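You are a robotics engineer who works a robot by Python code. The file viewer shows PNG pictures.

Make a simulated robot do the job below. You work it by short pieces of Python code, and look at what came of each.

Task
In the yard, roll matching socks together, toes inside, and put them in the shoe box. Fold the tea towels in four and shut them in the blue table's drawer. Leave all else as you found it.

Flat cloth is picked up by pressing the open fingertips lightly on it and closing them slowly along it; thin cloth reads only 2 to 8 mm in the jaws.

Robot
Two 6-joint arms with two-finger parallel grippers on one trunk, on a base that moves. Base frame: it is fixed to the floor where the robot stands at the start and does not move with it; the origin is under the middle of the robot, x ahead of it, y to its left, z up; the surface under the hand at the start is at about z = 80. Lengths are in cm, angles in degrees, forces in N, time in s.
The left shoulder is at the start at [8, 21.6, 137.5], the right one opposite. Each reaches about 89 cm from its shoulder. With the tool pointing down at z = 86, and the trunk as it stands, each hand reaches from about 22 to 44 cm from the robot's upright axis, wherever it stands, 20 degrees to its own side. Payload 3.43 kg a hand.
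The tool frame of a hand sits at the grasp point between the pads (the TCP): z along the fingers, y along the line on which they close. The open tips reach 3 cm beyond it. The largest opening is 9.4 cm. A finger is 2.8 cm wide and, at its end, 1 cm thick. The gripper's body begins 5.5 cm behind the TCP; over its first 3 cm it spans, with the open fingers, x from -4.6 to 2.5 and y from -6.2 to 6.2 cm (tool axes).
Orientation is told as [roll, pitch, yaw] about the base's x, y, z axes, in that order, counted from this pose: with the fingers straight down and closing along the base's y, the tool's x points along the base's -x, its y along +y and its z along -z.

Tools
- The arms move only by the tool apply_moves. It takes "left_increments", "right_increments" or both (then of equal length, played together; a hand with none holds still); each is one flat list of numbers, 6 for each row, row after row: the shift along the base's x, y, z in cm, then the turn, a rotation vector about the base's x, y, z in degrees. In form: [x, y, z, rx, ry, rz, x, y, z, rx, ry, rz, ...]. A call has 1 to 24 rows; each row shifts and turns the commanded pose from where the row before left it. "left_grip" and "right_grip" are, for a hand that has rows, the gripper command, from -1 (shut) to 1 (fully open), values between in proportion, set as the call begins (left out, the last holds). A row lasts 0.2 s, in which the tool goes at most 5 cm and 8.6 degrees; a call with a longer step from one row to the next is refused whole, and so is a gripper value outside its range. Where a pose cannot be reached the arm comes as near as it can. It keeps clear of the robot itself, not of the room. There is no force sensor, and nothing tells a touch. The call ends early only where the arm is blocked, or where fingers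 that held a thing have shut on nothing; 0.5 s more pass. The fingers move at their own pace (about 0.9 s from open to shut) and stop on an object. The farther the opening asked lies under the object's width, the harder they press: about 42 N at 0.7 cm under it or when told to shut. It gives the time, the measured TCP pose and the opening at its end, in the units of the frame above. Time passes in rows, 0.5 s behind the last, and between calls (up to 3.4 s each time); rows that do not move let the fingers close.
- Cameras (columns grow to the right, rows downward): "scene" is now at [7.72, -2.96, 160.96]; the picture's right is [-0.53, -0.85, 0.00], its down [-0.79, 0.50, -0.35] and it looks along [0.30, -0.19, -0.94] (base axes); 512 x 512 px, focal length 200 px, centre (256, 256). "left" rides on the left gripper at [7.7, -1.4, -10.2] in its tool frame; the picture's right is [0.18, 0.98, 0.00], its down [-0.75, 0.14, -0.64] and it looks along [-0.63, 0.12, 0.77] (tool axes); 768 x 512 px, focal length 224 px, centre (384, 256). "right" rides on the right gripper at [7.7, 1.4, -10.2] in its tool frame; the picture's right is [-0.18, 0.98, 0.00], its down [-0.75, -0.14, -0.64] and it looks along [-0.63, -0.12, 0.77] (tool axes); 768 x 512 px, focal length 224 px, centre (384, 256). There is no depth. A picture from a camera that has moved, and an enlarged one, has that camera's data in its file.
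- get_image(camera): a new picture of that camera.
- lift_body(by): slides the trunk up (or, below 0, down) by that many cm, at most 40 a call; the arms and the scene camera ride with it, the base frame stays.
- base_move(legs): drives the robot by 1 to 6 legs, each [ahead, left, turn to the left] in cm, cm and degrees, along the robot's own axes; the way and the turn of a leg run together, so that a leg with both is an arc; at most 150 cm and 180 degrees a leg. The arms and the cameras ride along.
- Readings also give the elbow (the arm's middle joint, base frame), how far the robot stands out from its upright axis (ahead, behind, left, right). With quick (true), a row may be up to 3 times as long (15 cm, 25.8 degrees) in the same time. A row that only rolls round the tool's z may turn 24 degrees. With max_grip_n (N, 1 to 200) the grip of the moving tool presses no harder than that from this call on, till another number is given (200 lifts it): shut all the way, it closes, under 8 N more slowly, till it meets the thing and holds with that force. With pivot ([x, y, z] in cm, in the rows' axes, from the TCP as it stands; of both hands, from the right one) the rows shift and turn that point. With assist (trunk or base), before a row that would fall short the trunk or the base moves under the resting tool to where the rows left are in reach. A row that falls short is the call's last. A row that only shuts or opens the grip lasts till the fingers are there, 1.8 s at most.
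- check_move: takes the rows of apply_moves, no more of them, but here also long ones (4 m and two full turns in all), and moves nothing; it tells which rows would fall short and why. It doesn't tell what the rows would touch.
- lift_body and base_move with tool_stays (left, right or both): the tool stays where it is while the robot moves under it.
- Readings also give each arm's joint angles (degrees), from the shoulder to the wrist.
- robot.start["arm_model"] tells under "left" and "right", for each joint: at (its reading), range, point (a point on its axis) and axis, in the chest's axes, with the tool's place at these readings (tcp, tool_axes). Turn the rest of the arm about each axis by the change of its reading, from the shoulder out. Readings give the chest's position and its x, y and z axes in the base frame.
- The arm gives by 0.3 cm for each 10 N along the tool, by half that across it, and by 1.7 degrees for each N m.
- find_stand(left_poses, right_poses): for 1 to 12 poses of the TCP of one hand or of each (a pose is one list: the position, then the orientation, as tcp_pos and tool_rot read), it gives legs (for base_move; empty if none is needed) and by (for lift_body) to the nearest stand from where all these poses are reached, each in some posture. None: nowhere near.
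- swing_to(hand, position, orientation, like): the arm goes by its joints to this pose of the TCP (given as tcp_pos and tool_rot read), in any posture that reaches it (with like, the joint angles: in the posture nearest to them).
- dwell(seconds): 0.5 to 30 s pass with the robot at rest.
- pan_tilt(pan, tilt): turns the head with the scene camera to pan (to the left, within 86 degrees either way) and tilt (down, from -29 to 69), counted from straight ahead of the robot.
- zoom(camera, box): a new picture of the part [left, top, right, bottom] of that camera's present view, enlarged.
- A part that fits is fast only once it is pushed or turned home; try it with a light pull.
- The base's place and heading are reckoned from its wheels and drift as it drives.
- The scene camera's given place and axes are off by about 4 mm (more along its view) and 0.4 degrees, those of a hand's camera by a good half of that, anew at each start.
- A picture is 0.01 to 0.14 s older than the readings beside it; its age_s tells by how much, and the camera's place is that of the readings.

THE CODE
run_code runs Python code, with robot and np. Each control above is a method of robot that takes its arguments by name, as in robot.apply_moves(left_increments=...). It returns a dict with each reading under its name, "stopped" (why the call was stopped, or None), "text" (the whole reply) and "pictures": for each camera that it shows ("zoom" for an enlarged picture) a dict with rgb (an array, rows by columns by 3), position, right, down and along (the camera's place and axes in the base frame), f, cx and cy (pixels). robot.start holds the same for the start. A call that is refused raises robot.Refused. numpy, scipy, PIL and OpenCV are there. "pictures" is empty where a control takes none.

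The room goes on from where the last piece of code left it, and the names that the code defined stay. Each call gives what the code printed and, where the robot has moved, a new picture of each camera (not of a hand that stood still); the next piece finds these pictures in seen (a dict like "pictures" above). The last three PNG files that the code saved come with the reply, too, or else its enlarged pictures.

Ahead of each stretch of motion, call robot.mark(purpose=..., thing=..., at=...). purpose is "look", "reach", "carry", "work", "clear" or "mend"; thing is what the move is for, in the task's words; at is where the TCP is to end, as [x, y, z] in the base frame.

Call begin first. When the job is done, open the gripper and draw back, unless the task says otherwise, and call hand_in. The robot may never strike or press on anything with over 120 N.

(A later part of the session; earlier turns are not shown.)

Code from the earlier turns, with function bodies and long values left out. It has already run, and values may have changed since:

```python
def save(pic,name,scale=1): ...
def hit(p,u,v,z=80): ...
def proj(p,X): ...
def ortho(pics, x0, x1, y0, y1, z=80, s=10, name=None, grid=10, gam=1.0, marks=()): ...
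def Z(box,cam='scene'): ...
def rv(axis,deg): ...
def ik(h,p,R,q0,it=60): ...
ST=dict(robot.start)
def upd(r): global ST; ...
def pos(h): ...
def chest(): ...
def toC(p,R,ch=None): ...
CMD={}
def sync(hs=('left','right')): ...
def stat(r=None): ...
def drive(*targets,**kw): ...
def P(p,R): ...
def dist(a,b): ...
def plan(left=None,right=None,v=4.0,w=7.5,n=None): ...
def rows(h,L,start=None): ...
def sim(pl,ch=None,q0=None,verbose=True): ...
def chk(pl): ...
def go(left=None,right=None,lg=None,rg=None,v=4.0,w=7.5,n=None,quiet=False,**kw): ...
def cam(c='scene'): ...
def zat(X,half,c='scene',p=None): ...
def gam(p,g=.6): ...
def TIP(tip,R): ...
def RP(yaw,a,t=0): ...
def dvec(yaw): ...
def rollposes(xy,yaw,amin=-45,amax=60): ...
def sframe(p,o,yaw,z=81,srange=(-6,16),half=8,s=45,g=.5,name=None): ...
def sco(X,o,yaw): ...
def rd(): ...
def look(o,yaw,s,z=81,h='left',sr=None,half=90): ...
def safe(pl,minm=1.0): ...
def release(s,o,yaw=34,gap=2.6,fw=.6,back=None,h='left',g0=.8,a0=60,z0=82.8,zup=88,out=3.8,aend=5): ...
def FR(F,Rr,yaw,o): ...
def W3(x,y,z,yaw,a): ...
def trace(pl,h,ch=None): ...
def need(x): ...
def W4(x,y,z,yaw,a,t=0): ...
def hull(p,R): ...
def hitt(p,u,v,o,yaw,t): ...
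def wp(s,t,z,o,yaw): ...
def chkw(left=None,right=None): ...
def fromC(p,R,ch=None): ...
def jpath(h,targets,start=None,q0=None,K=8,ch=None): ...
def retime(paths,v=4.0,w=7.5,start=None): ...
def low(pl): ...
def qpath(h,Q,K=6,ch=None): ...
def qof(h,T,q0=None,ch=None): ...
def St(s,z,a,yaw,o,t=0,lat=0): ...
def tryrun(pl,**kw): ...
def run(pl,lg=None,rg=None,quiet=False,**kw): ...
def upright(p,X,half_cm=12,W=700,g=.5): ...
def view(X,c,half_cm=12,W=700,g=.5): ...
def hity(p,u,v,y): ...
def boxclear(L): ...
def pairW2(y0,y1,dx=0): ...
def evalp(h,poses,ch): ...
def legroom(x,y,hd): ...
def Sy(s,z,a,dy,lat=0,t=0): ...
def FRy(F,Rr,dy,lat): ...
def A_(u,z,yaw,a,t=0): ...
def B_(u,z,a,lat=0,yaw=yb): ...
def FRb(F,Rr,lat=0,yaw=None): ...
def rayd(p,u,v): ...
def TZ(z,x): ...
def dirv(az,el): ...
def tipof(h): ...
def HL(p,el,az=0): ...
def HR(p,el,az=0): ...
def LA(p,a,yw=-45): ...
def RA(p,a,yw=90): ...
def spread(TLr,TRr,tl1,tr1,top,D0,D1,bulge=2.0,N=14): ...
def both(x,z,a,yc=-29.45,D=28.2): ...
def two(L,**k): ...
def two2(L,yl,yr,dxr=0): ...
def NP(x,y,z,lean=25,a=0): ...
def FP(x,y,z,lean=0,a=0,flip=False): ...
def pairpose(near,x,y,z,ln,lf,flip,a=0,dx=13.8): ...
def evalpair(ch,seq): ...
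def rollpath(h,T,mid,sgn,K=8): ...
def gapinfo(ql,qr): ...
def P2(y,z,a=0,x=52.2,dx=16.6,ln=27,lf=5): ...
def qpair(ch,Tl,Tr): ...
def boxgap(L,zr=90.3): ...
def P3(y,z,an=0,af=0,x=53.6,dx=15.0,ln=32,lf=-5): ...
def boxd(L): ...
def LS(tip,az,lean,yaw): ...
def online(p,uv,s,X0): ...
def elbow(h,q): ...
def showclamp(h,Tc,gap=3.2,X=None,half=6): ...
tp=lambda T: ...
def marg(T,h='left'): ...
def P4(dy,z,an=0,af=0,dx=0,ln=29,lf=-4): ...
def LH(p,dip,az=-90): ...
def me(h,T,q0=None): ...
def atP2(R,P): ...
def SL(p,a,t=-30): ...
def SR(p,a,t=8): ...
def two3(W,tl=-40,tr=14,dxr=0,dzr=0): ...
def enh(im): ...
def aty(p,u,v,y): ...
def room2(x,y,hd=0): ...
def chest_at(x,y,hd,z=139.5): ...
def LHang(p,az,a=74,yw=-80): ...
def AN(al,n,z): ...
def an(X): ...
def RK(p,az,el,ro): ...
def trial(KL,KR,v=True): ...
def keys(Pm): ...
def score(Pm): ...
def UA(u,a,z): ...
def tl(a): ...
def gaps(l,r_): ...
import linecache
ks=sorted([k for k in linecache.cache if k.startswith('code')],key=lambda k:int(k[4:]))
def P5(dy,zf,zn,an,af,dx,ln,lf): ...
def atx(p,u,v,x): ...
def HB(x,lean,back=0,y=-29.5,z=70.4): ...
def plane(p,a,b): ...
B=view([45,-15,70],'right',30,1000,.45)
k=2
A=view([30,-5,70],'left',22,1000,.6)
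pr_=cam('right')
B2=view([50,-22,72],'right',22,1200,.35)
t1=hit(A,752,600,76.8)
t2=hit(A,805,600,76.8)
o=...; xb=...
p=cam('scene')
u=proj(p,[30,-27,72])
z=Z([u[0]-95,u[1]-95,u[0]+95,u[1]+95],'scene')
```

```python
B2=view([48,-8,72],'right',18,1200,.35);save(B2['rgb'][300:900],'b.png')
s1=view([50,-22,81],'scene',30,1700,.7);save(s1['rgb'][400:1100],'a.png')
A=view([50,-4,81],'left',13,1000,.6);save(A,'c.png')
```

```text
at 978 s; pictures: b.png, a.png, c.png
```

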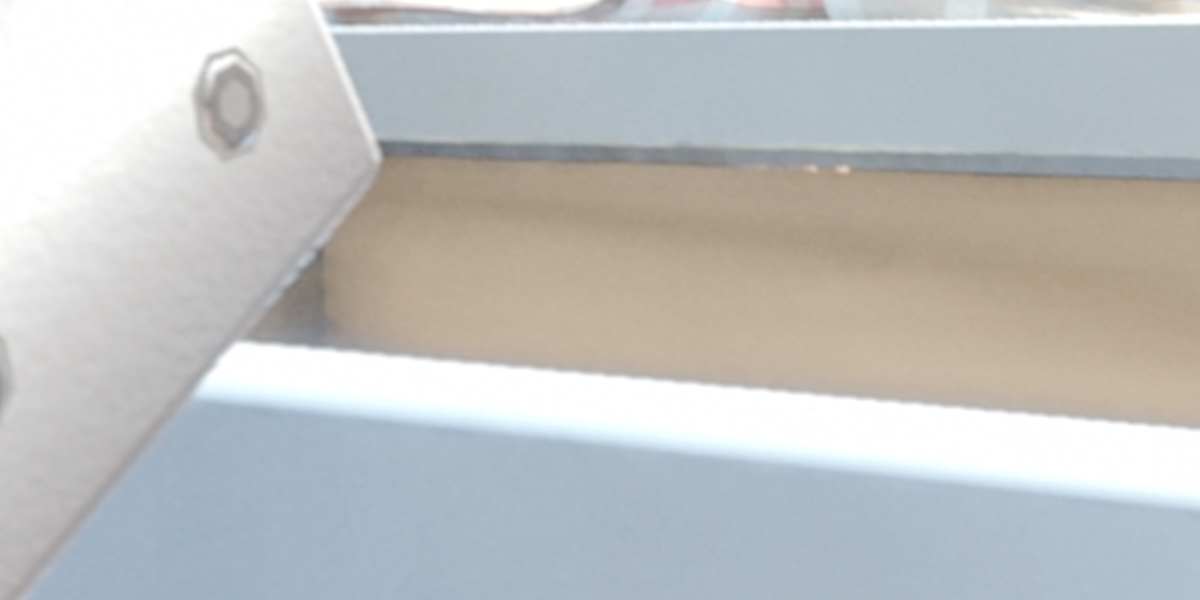

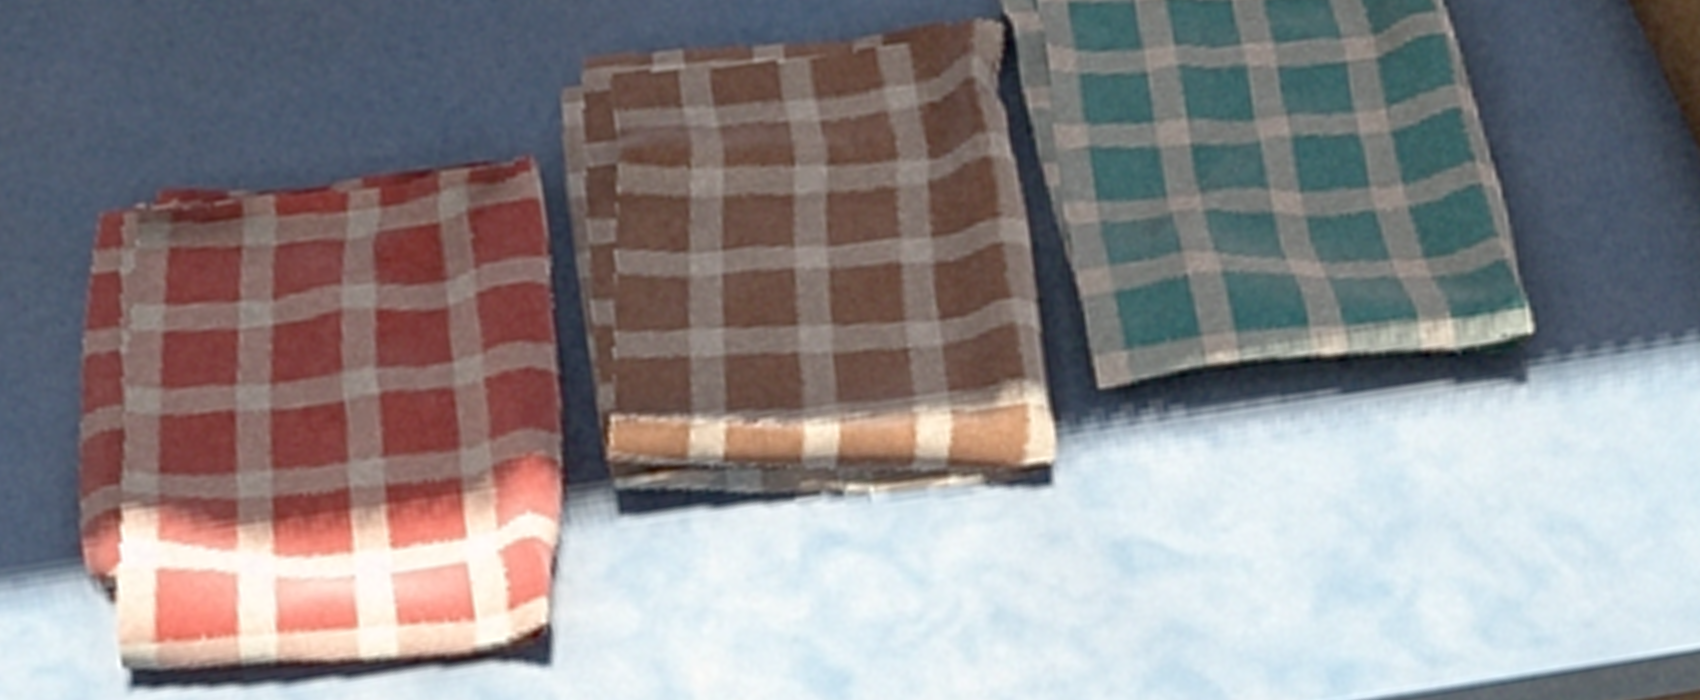

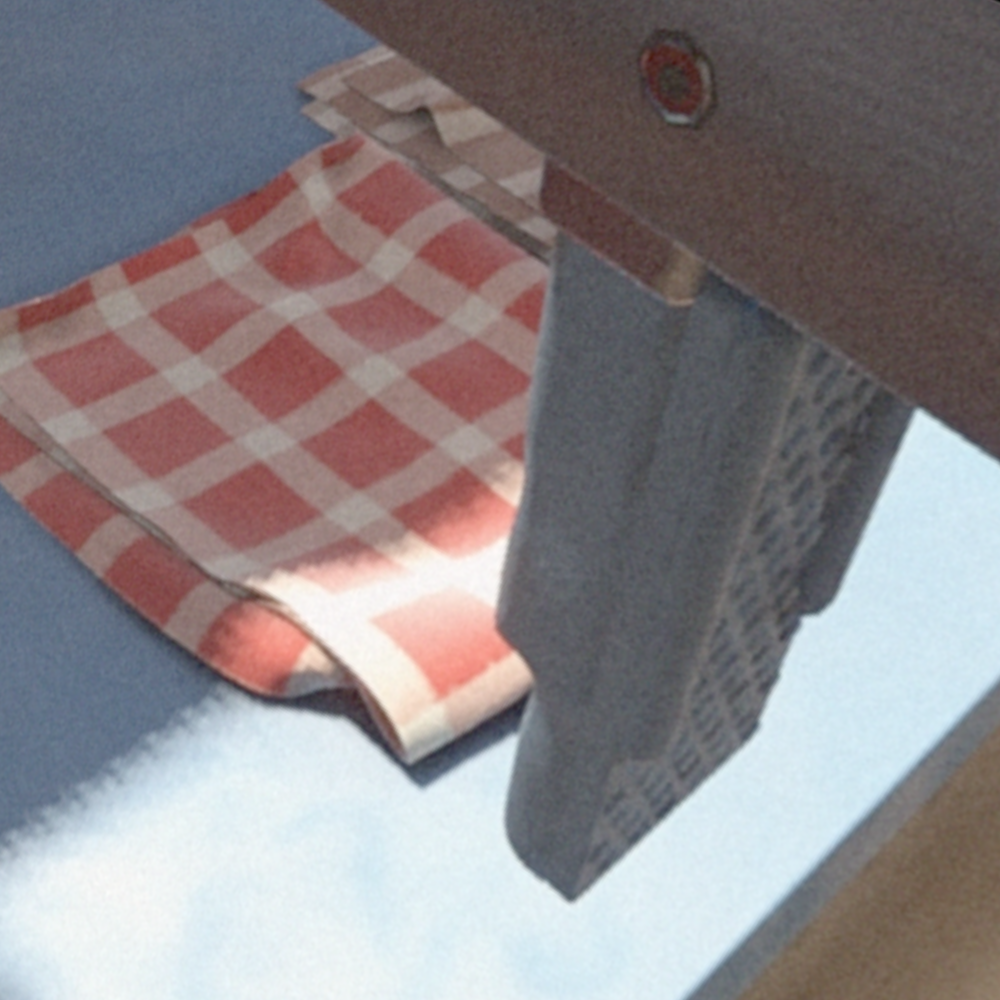

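```python
print('back corner',aty(B2,325,600,4.3).round(1))
for cz in(139.5,133,128):
    c2=chest_at(-15,-9.7,0,cz);out=[]
    for h,f,tip,ln in(('left',LA,[46.5,-4,80],8),('right',RA,[50,-22,80],8),('right',RA,[52.5,-40,80],8),('left',LA,[18,-6,66.5],5),('right',RA,[18,-27,66.5],5),('right',RA,[18,-47,66.5],5),('right',RA,[5,-29,68.6],10)):
        T=f(tip,ln,-90 if h=='left' else 90);q,e=ik(h,*toC(*T,c2),np.array([-10,10,90,0,-70,-85.]),80);out.append((h[0],round(e,1),q.round().astype(int).tolist()))
    print(cz,out)
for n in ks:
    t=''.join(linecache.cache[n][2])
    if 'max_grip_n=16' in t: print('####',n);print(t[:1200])
```

```text
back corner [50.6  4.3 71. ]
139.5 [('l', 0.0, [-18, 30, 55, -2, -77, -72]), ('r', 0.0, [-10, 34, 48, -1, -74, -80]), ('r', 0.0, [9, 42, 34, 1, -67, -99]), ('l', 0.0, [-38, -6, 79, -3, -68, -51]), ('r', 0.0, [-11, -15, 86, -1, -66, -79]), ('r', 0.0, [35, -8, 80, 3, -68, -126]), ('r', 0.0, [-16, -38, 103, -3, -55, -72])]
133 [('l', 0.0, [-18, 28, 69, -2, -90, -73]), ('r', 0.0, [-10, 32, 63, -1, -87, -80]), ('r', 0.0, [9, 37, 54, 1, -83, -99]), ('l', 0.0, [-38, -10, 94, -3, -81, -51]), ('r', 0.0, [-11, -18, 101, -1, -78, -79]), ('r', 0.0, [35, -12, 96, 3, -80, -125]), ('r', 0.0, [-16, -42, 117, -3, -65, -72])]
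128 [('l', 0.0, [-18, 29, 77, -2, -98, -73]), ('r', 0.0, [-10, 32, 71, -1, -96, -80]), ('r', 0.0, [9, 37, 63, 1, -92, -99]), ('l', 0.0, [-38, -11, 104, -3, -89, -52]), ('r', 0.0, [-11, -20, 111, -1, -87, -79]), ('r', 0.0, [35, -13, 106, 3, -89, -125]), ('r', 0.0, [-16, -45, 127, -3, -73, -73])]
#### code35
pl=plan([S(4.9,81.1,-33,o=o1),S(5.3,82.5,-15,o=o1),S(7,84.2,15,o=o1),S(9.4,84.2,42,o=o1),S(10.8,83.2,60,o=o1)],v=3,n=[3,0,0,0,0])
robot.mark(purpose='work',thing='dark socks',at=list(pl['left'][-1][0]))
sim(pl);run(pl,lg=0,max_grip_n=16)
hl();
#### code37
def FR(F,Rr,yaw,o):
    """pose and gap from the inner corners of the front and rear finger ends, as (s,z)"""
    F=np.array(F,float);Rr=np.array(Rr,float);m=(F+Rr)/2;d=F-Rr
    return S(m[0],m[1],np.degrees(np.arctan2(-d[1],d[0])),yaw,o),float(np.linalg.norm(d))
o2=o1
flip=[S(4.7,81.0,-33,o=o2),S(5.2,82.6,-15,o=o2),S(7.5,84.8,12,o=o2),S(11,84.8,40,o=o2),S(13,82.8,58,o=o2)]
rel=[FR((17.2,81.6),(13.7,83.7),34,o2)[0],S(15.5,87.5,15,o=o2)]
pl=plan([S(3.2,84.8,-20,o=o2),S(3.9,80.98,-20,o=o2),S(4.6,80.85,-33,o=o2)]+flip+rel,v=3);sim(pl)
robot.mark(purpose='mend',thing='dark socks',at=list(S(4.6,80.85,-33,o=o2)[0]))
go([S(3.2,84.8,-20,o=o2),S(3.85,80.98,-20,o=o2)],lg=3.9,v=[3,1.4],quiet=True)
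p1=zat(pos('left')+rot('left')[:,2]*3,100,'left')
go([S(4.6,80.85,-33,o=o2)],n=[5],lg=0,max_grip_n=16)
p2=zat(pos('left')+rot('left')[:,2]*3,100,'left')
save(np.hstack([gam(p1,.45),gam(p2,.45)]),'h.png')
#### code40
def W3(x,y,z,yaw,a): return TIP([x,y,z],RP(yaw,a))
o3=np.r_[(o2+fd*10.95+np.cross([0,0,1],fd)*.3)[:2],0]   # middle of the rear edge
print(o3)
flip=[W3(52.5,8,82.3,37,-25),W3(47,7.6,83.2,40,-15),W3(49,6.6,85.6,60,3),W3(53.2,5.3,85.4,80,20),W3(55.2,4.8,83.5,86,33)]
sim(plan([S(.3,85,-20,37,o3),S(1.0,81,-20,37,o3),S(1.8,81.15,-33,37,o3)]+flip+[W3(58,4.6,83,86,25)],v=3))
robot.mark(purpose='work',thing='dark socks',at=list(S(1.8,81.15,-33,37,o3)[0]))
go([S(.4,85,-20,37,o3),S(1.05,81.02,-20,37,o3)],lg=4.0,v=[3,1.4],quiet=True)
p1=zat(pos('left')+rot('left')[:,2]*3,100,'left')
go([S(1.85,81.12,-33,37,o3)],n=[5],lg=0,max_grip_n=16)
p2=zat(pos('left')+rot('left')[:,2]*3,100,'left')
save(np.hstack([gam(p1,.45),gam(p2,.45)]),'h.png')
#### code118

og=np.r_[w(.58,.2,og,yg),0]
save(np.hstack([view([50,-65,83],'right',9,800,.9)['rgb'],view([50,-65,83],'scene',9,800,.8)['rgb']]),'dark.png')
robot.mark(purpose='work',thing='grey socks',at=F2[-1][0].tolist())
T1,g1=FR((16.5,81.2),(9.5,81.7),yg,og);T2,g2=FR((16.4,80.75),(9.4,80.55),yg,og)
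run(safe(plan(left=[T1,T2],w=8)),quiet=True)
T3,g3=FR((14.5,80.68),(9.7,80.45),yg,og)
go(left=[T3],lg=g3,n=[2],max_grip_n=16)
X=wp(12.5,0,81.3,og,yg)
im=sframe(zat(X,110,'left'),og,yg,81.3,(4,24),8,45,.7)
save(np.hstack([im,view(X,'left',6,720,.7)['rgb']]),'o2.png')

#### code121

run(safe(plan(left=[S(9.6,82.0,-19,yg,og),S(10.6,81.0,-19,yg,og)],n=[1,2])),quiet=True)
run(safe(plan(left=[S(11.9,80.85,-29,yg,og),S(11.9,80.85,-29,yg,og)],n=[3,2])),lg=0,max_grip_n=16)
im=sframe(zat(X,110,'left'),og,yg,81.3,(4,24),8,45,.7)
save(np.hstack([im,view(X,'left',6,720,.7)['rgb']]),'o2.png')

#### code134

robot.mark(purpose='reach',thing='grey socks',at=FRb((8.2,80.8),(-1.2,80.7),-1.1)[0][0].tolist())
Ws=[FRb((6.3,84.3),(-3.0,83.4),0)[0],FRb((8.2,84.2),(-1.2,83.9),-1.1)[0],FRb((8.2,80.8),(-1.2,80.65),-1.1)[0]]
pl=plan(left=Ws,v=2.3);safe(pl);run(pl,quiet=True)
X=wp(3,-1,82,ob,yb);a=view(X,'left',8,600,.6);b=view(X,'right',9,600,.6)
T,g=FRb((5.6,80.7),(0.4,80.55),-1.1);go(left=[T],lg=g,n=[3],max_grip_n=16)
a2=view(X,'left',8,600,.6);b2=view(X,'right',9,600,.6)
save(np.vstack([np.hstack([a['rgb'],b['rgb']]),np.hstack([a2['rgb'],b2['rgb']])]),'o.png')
at 978 s; pictures: none, as the robot has not moved
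```

```python
robot.mark(purpose='clear',thing="blue table's drawer (handle)",at=[43,-39,91])
go(right=[CMD['right']],rg=3.0,n=[1],max_grip_n=200,quiet=True)
Wr=[HB(4.3,33,3.5,y=-29.3),RA([4,-30,82],24),RA([22,-34,88],15),RA([43,-39.5,88],10)]
Wl=[CMD['left'],CMD['left'],LA([34,4,92],8,-90),LA([36.8,-3.8,85.5],8,-90)]
pl=retime(plan(Wl,Wr,v=1,w=2),v=4,w=7);sim(pl);r=chk(pl)
print([ (x[0]+3*x[1][:,2]).round(1) for x in pl['right'][:7]])
if 'every row' in r['text']:
    run(pl,quiet=True)
    robot.mark(purpose='reach',thing='red tea towel',at=[44.8,-3.8,88.5])
    drive((-15,-9.7,-0.3))
    A=view([47,-4,81],'left',8,900,.7);B=view([53,-40,81],'right',9,900,.7);save(np.hstack([A['rgb'],B['rgb']]),'a.png')
```

```text
sim rows 14 {'left': 'err 0.0 margin 1 step 5 q [-17  26  70  -2 -89 -73]', 'right': 'err 0.0 margin 19 step 13 q [  8  34  62   1 -86 -98]'} armgap 24.9
check: every row is in reach
[array([  3.4, -29.3,  72.3]), array([  3.6, -29.6,  76.2]), array([  3.9, -29.9,  80.1]), array([  5.8, -30.4,  82.6]), array([  9.4, -31.2,  83.8]), array([ 13., -32.,  85.]), array([ 16.6, -32.8,  86.2])]
t=984.3 base [-15.52, -10.42, -0.2] chestz 139.5
 l [45.08, -3.69, 88.3] [8.0, 0.0, -90.0] gap 3.98 q [-17, 26, 70, -2, -89, -73]
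 r [51.15, -39.4, 90.71] [-10.2, -0.1, 90.0] gap 2.99 q [8, 34, 62, 2, -86, -98]
at 984 s; pictures: scene, right, left, a.png
```

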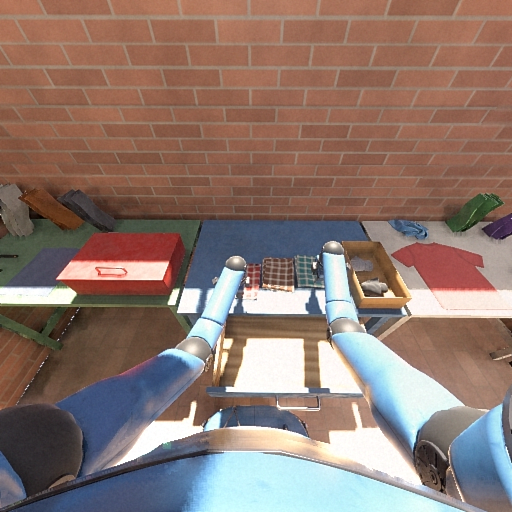

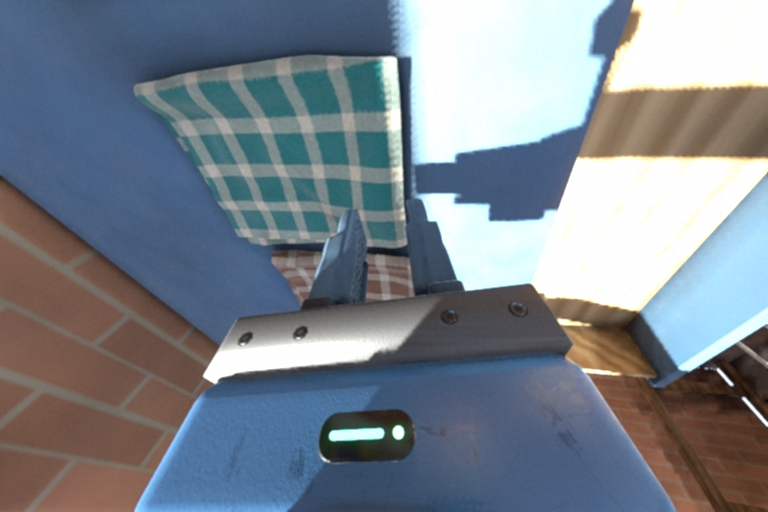

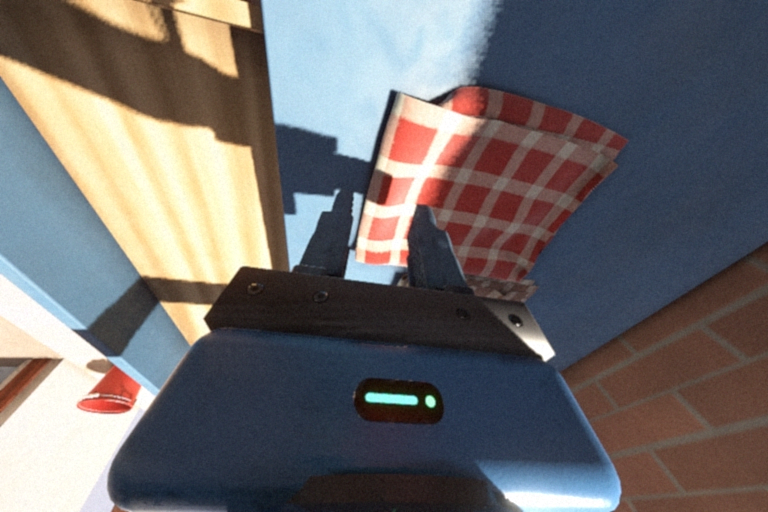

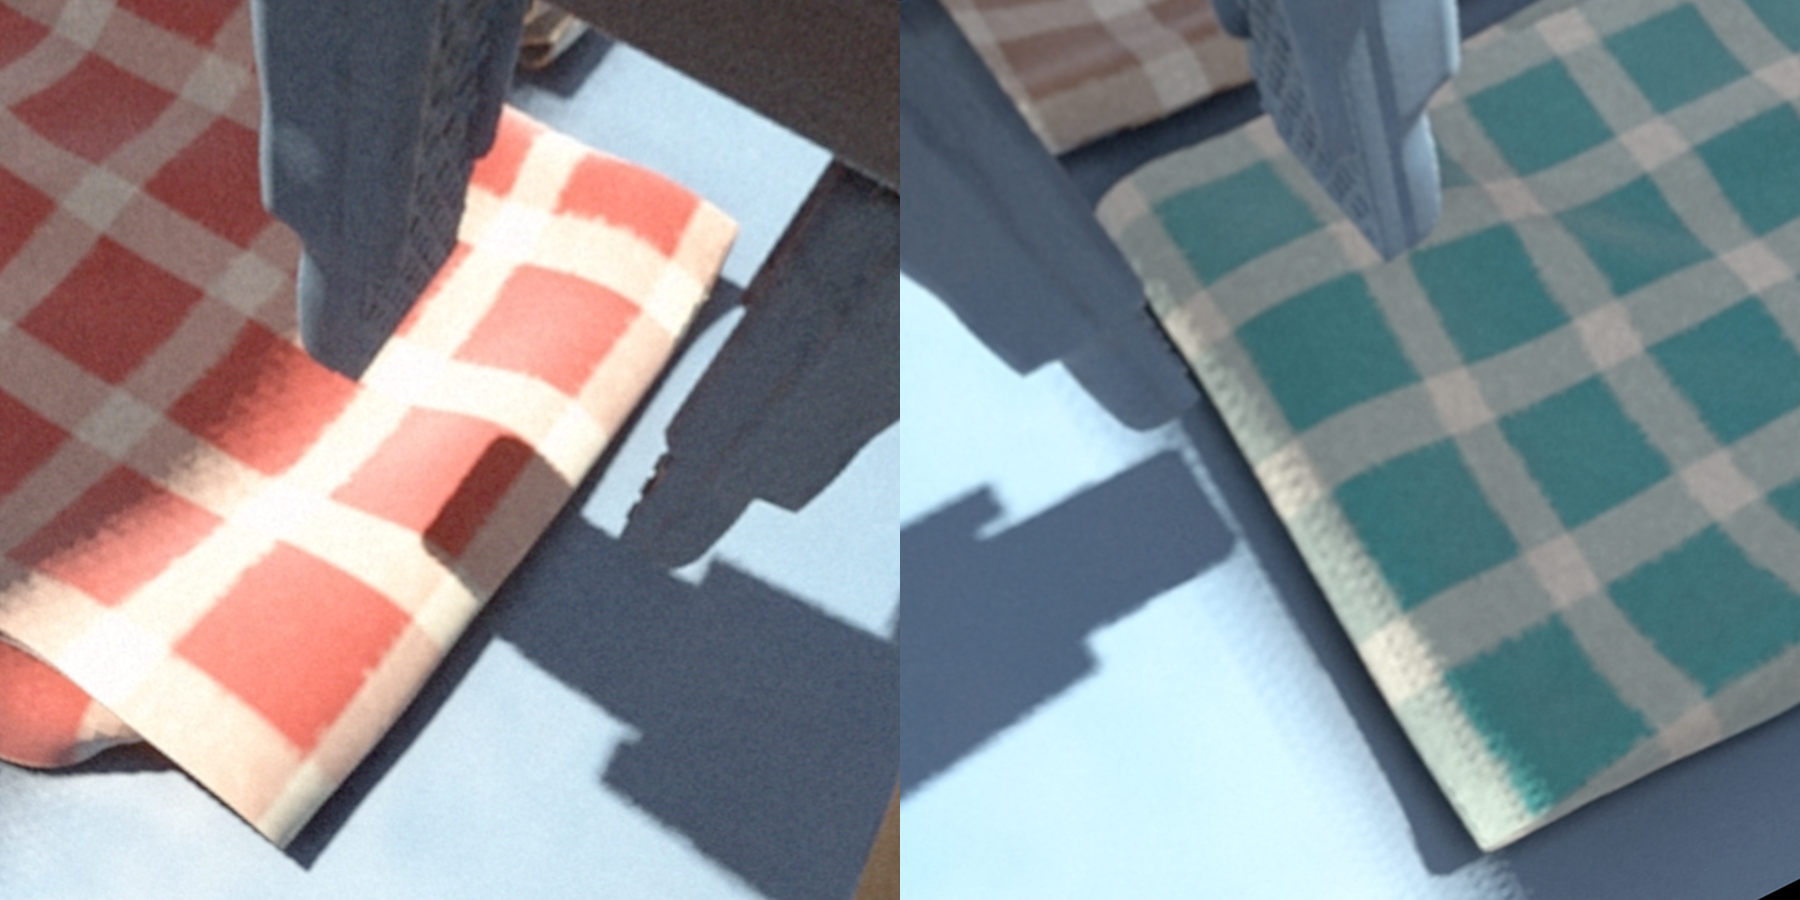

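```python
pl_=cam('left');pr_=cam('right')
o1=ortho([pl_],34,72,-16,10,z=80.8,s=24,grid=2,gam=.8);o2=ortho([pr_],34,72+4,-54,-26,z=80.8,s=24,grid=2,gam=.8)[96:]
save(np.hstack([o1,o2]),'b.png')
print('edge',hit(pl_,265,60,80).round(2),hit(pl_,283,240,80).round(2),hit(pr_,622,40,80).round(2),hit(pr_,537,270,80).round(2))
```

```text
edge [37.84  3.13 80.  ] [ 37.58 -10.03  80.  ] [ 37.42 -45.77  80.  ] [ 37.71 -26.83  80.  ]
at 984 s; pictures: b.png
```

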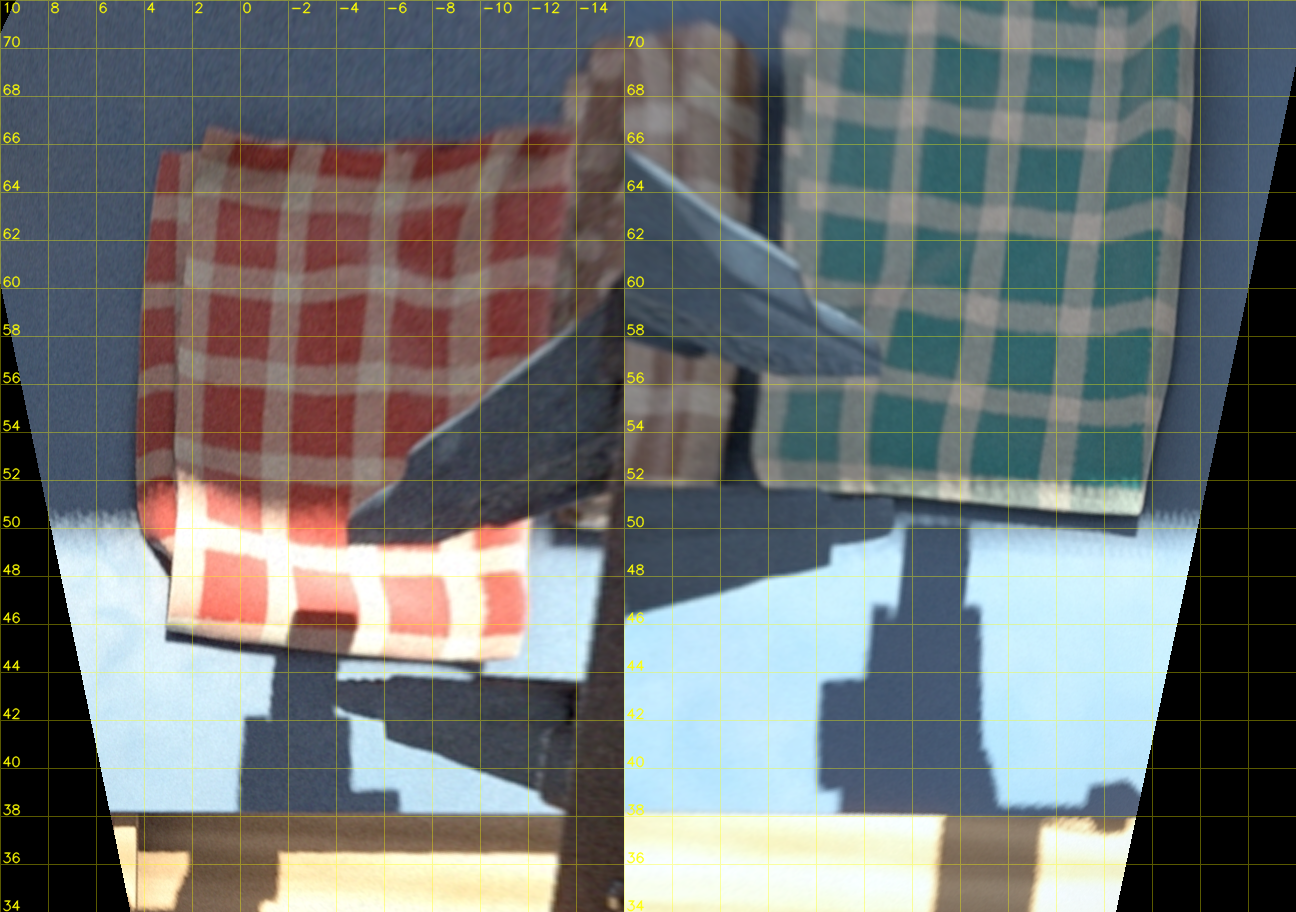

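```python
def HP(h,tip,lean,yaw=0):
    R=rv([0,0,1],yaw)@(LA if h=='left' else RA)([0,0,0],lean,-90 if h=='left' else 90)[1];return TIP(tip,R)
def PIN(h,pin,lean,gap,yaw=0):
    a=np.radians(lean);u=rv([0,0,1],yaw)@np.array([np.cos(a),0,np.sin(a)]);return HP(h,np.array(pin,float)-gap/2*u,lean,yaw)
robot.mark(purpose='reach',thing='red tea towel',at=[47.5,-4.3,83.5])
r=upd(robot.lift_body(by=-12,tool_stays='both'));sync();stat(r);ch=chest()
W=[PIN('left',[51,-4.8,83],-1,7.2,-5),PIN('left',[51,-4.8,80.35],-3,7.2,-5)]
pl=plan(W,v=[2.5,1.0],w=5);sim(pl);r=chk(pl)
if 'every row' in r['text']:
    run(pl,lg=7.2);print('off',(pos('left')-CMD['left'][0]).round(2))
    A=view([47,-3,81],'left',8,1000,.7);save(A,'a.png')
```

```text
t=986.6 base [-15.57, -10.42, -0.2] chestz 127.7
 l [44.88, -3.7, 88.46] [8.2, 0.0, -90.0] gap 3.98 q [-17, 30, 86, -2, -108, -74]
 r [50.95, -39.41, 90.97] [-10.3, -0.1, 90.0] gap 2.99 q [8, 37, 78, 2, -105, -97]
sim rows 6 {'left': 'err 0.0 margin 7 step 7 q [ -16   40   59    1 -103  -79]'} armgap 24.8
check: every row is in reach
t=988.1 base [-15.57, -10.42, -0.2] chestz 127.7
 l [47.53, -4.5, 83.64] [-2.9, -0.1, -95.0] gap 7.19 q [-16, 40, 60, 1, -103, -79]
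 r [50.91, -39.42, 90.92] [-10.3, -0.1, 90.0] gap 2.99 q [8, 37, 78, 2, -105, -97]
off [-0.05  0.    0.11]
at 988 s; pictures: scene, left, a.png
```

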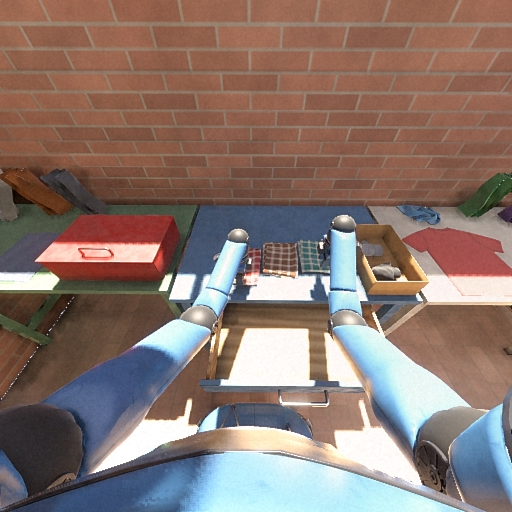

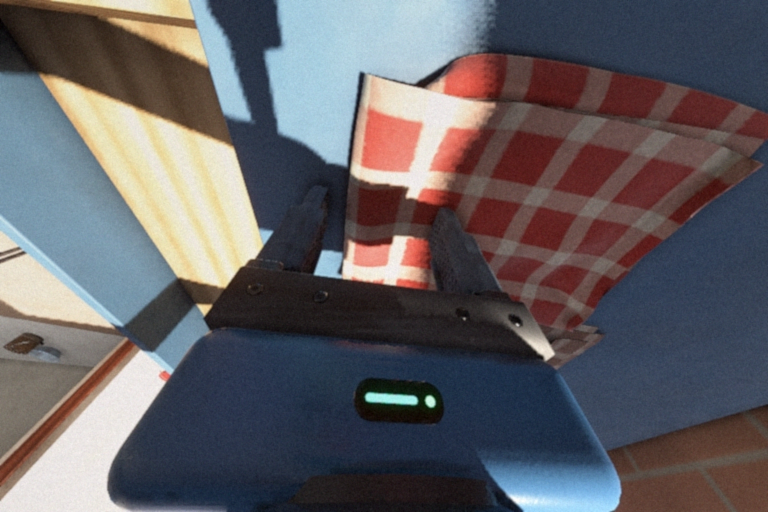

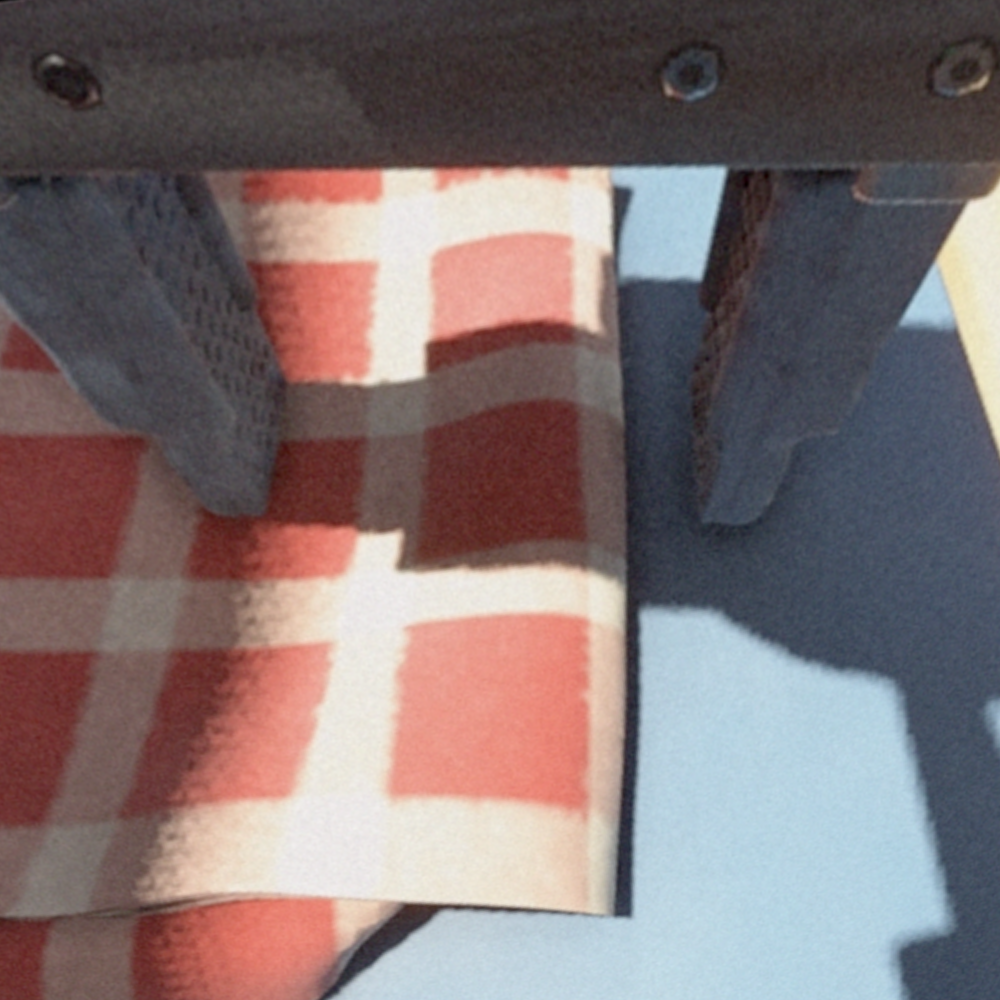

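```python
robot.mark(purpose='work',thing='red tea towel, slide to the table edge',at=[35.2,-4.8,83.4])
p0=cam('left');o0=ortho([p0],34,72,-12,10,z=80.5,s=24,grid=2,gam=.8)
go([PIN('left',[50.6,-4.8,80.25],-3,7.2,-5),PIN('left',[47,-4.7,80.25],-3,7.2,-4)],v=1.0);print('off',(pos('left')-CMD['left'][0]).round(2))
p1=cam('left');o1=ortho([p1],30,68,-12,10,z=80.5,s=24,grid=2,gam=.8);save(np.hstack([o0,o1]),'b.png')
```

```text
t=989.5 base [-15.57, -10.42, -0.2] chestz 127.7
 l [43.6, -4.45, 83.59] [-2.6, -0.2, -94.1] gap 7.19 q [-17, 32, 73, 1, -108, -77]
 r [50.9, -39.42, 90.92] [-10.3, -0.1, 90.0] gap 2.99 q [8, 37, 78, 2, -105, -97]
off [0.03 0.01 0.16]
at 990 s; pictures: scene, left, b.png
```

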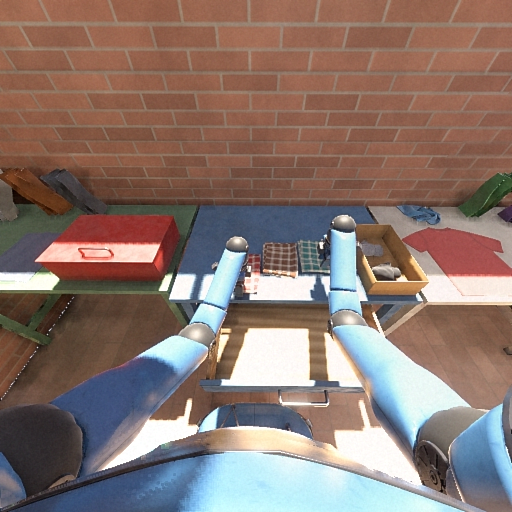

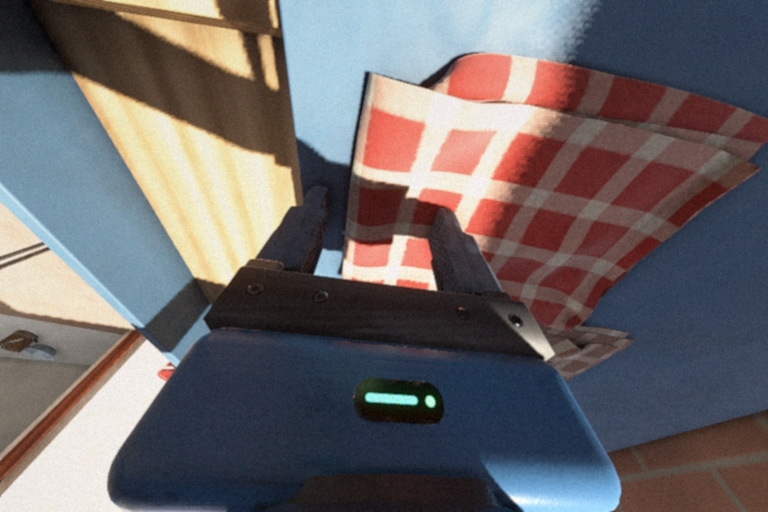

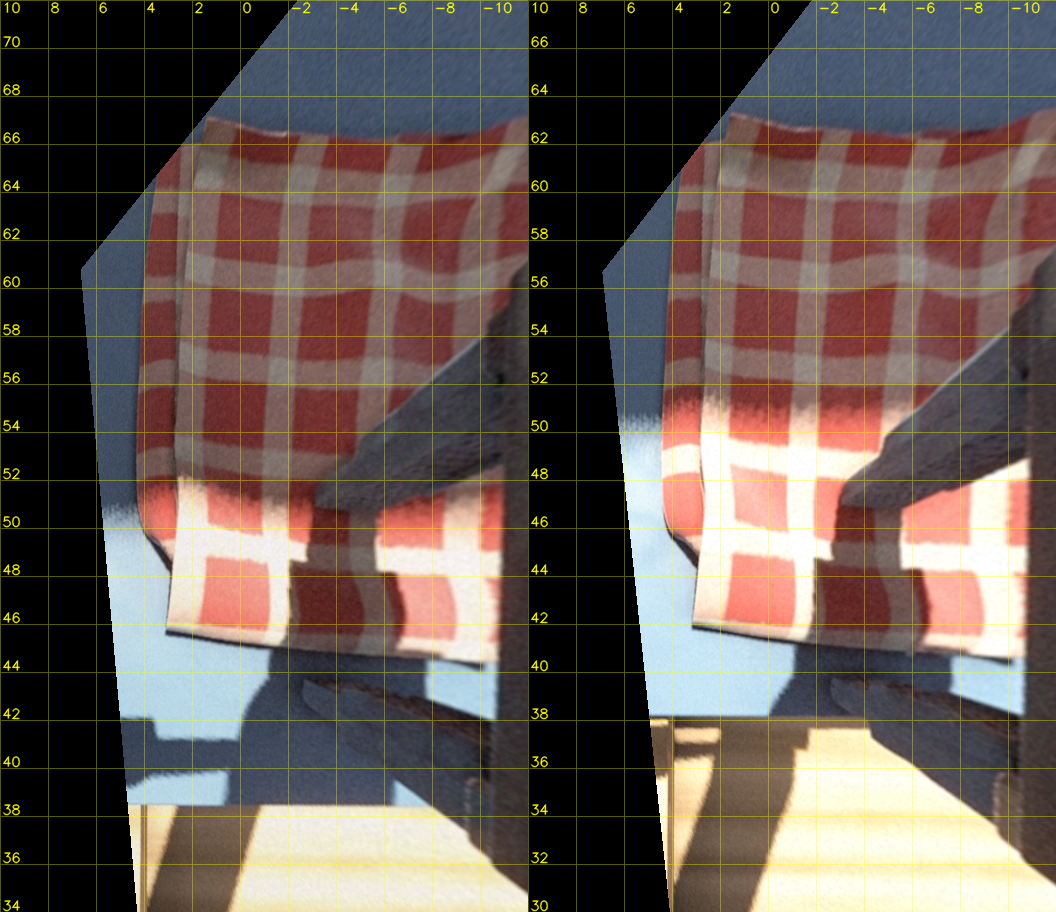

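```python
go([PIN('left',[38.7,-4.9,80.25],-3,7.2,-1)],v=1.6);print('off',(pos('left')-CMD['left'][0]).round(2))
p1=cam('left');o1=ortho([p1],26,62,-14,10,z=80.5,s=24,grid=2,gam=.8)
A=view([36,1,80],'left',6,864,.7);save(np.hstack([o1,A['rgb']]),'b.png')
s=view([35,-3,80],'scene',12,900,.7);save(s,'c.png')
```

```text
t=991.1 base [-15.57, -10.42, -0.2] chestz 127.7
 l [36.16, -4.79, 83.5] [-1.8, -0.2, -91.2] gap 7.22 q [-20, 21, 92, 1, -114, -71]
 r [50.87, -39.41, 90.92] [-10.4, -0.1, 90.0] gap 2.99 q [8, 37, 78, 2, -105, -97]
off [0.9  0.05 0.07]
at 991 s; pictures: scene, left, b.png, c.png
```

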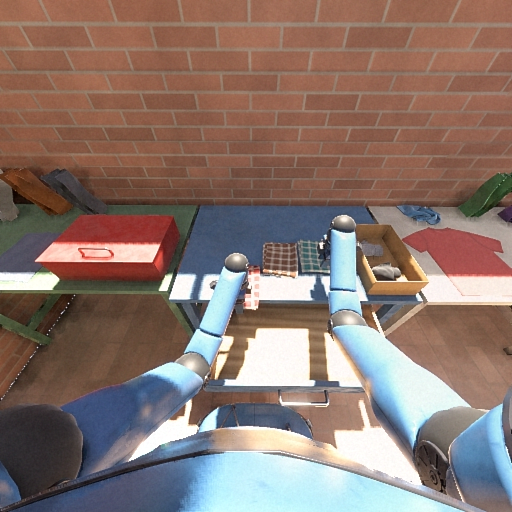

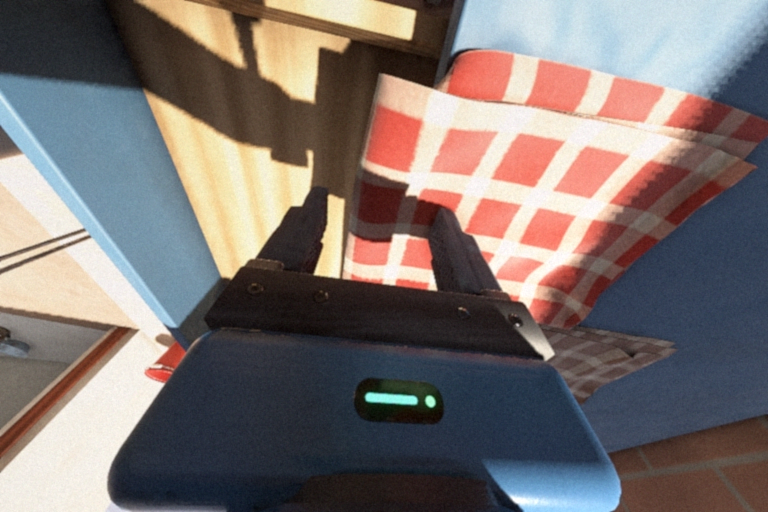

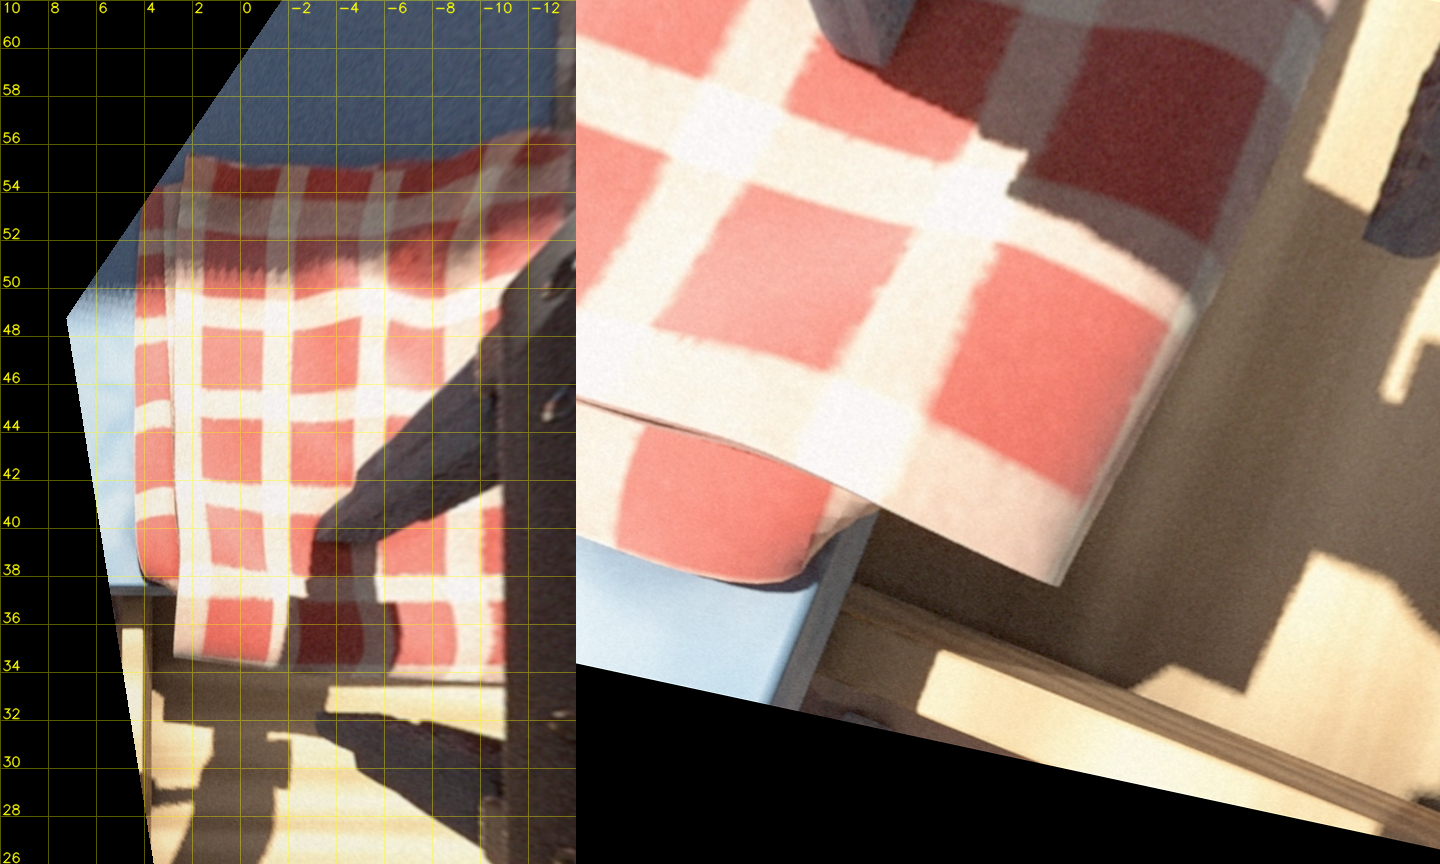

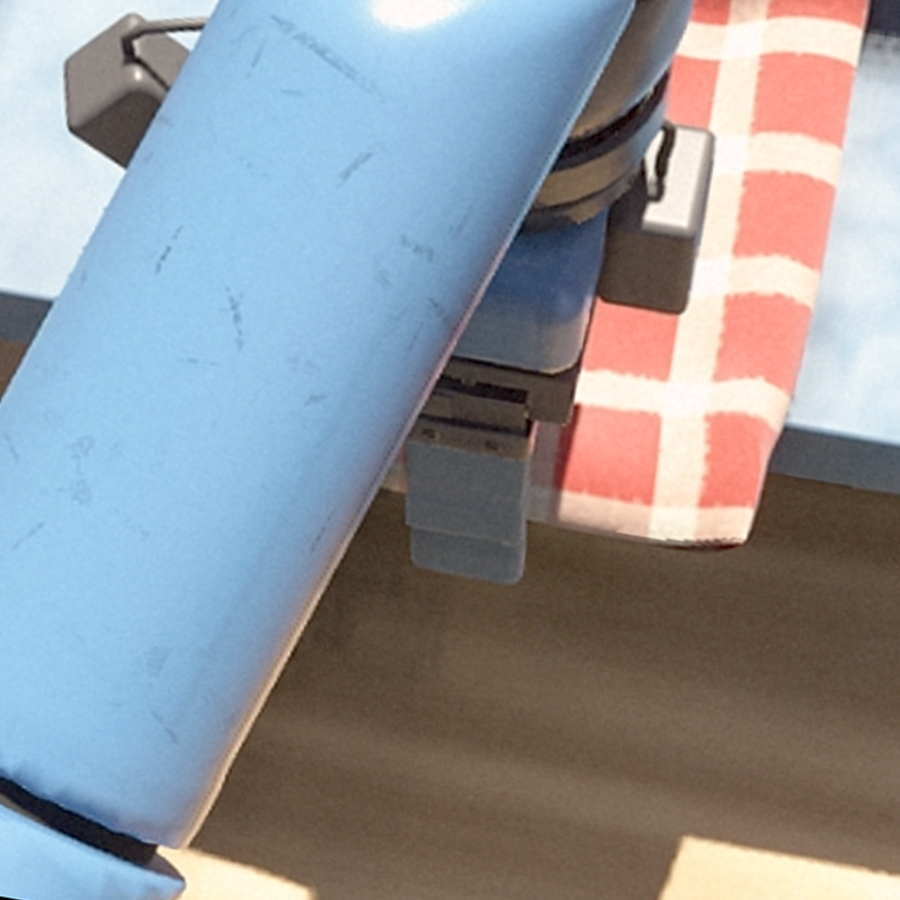

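```python
sync(['left'])
robot.mark(purpose='reach',thing='red tea towel, overhanging edge',at=[34.5,-5,82])
W=[PIN('left',[38.9,-5,80.25],4,7.2,-1),PIN('left',[38.2,-5,80.25],12,7.2,-1),PIN('left',[38.2,-5,80.5],24,7.2,-1),PIN('left',[38.6,-5,81.2],39,7.2,-1),HP('left',[36.9,-5,80.1],55,-1)]
pl=plan(W,v=2,w=7.5);sim(pl);r=chk(pl);print(low(pl))
if 'every row' in r['text']:
    run(pl)
    A=view([35,-3,80],'left',7,900,.7);s=view([35,-3,80],'scene',10,900,.7);save(np.hstack([A['rgb'],s['rgb']]),'b.png')
```

```text
sim rows 10 {'left': 'err 0.0 margin 5 step 9 q [-32  -9 110 -32 -55 -51]'} armgap 20.1
check: every row is in reach
{'left': (np.float64(79.9), np.float64(78.9))}
t=993.8 base [-15.57, -10.42, -0.2] chestz 127.7
 l [34.29, -4.98, 81.51] [54.0, 0.2, -90.8] gap 7.19 q [-32, -9, 110, -31, -56, -51]
 r [50.91, -39.4, 90.9] [-10.3, -0.1, 90.0] gap 2.99 q [8, 37, 78, 2, -105, -97]
at 994 s; pictures: scene, left, b.png
```

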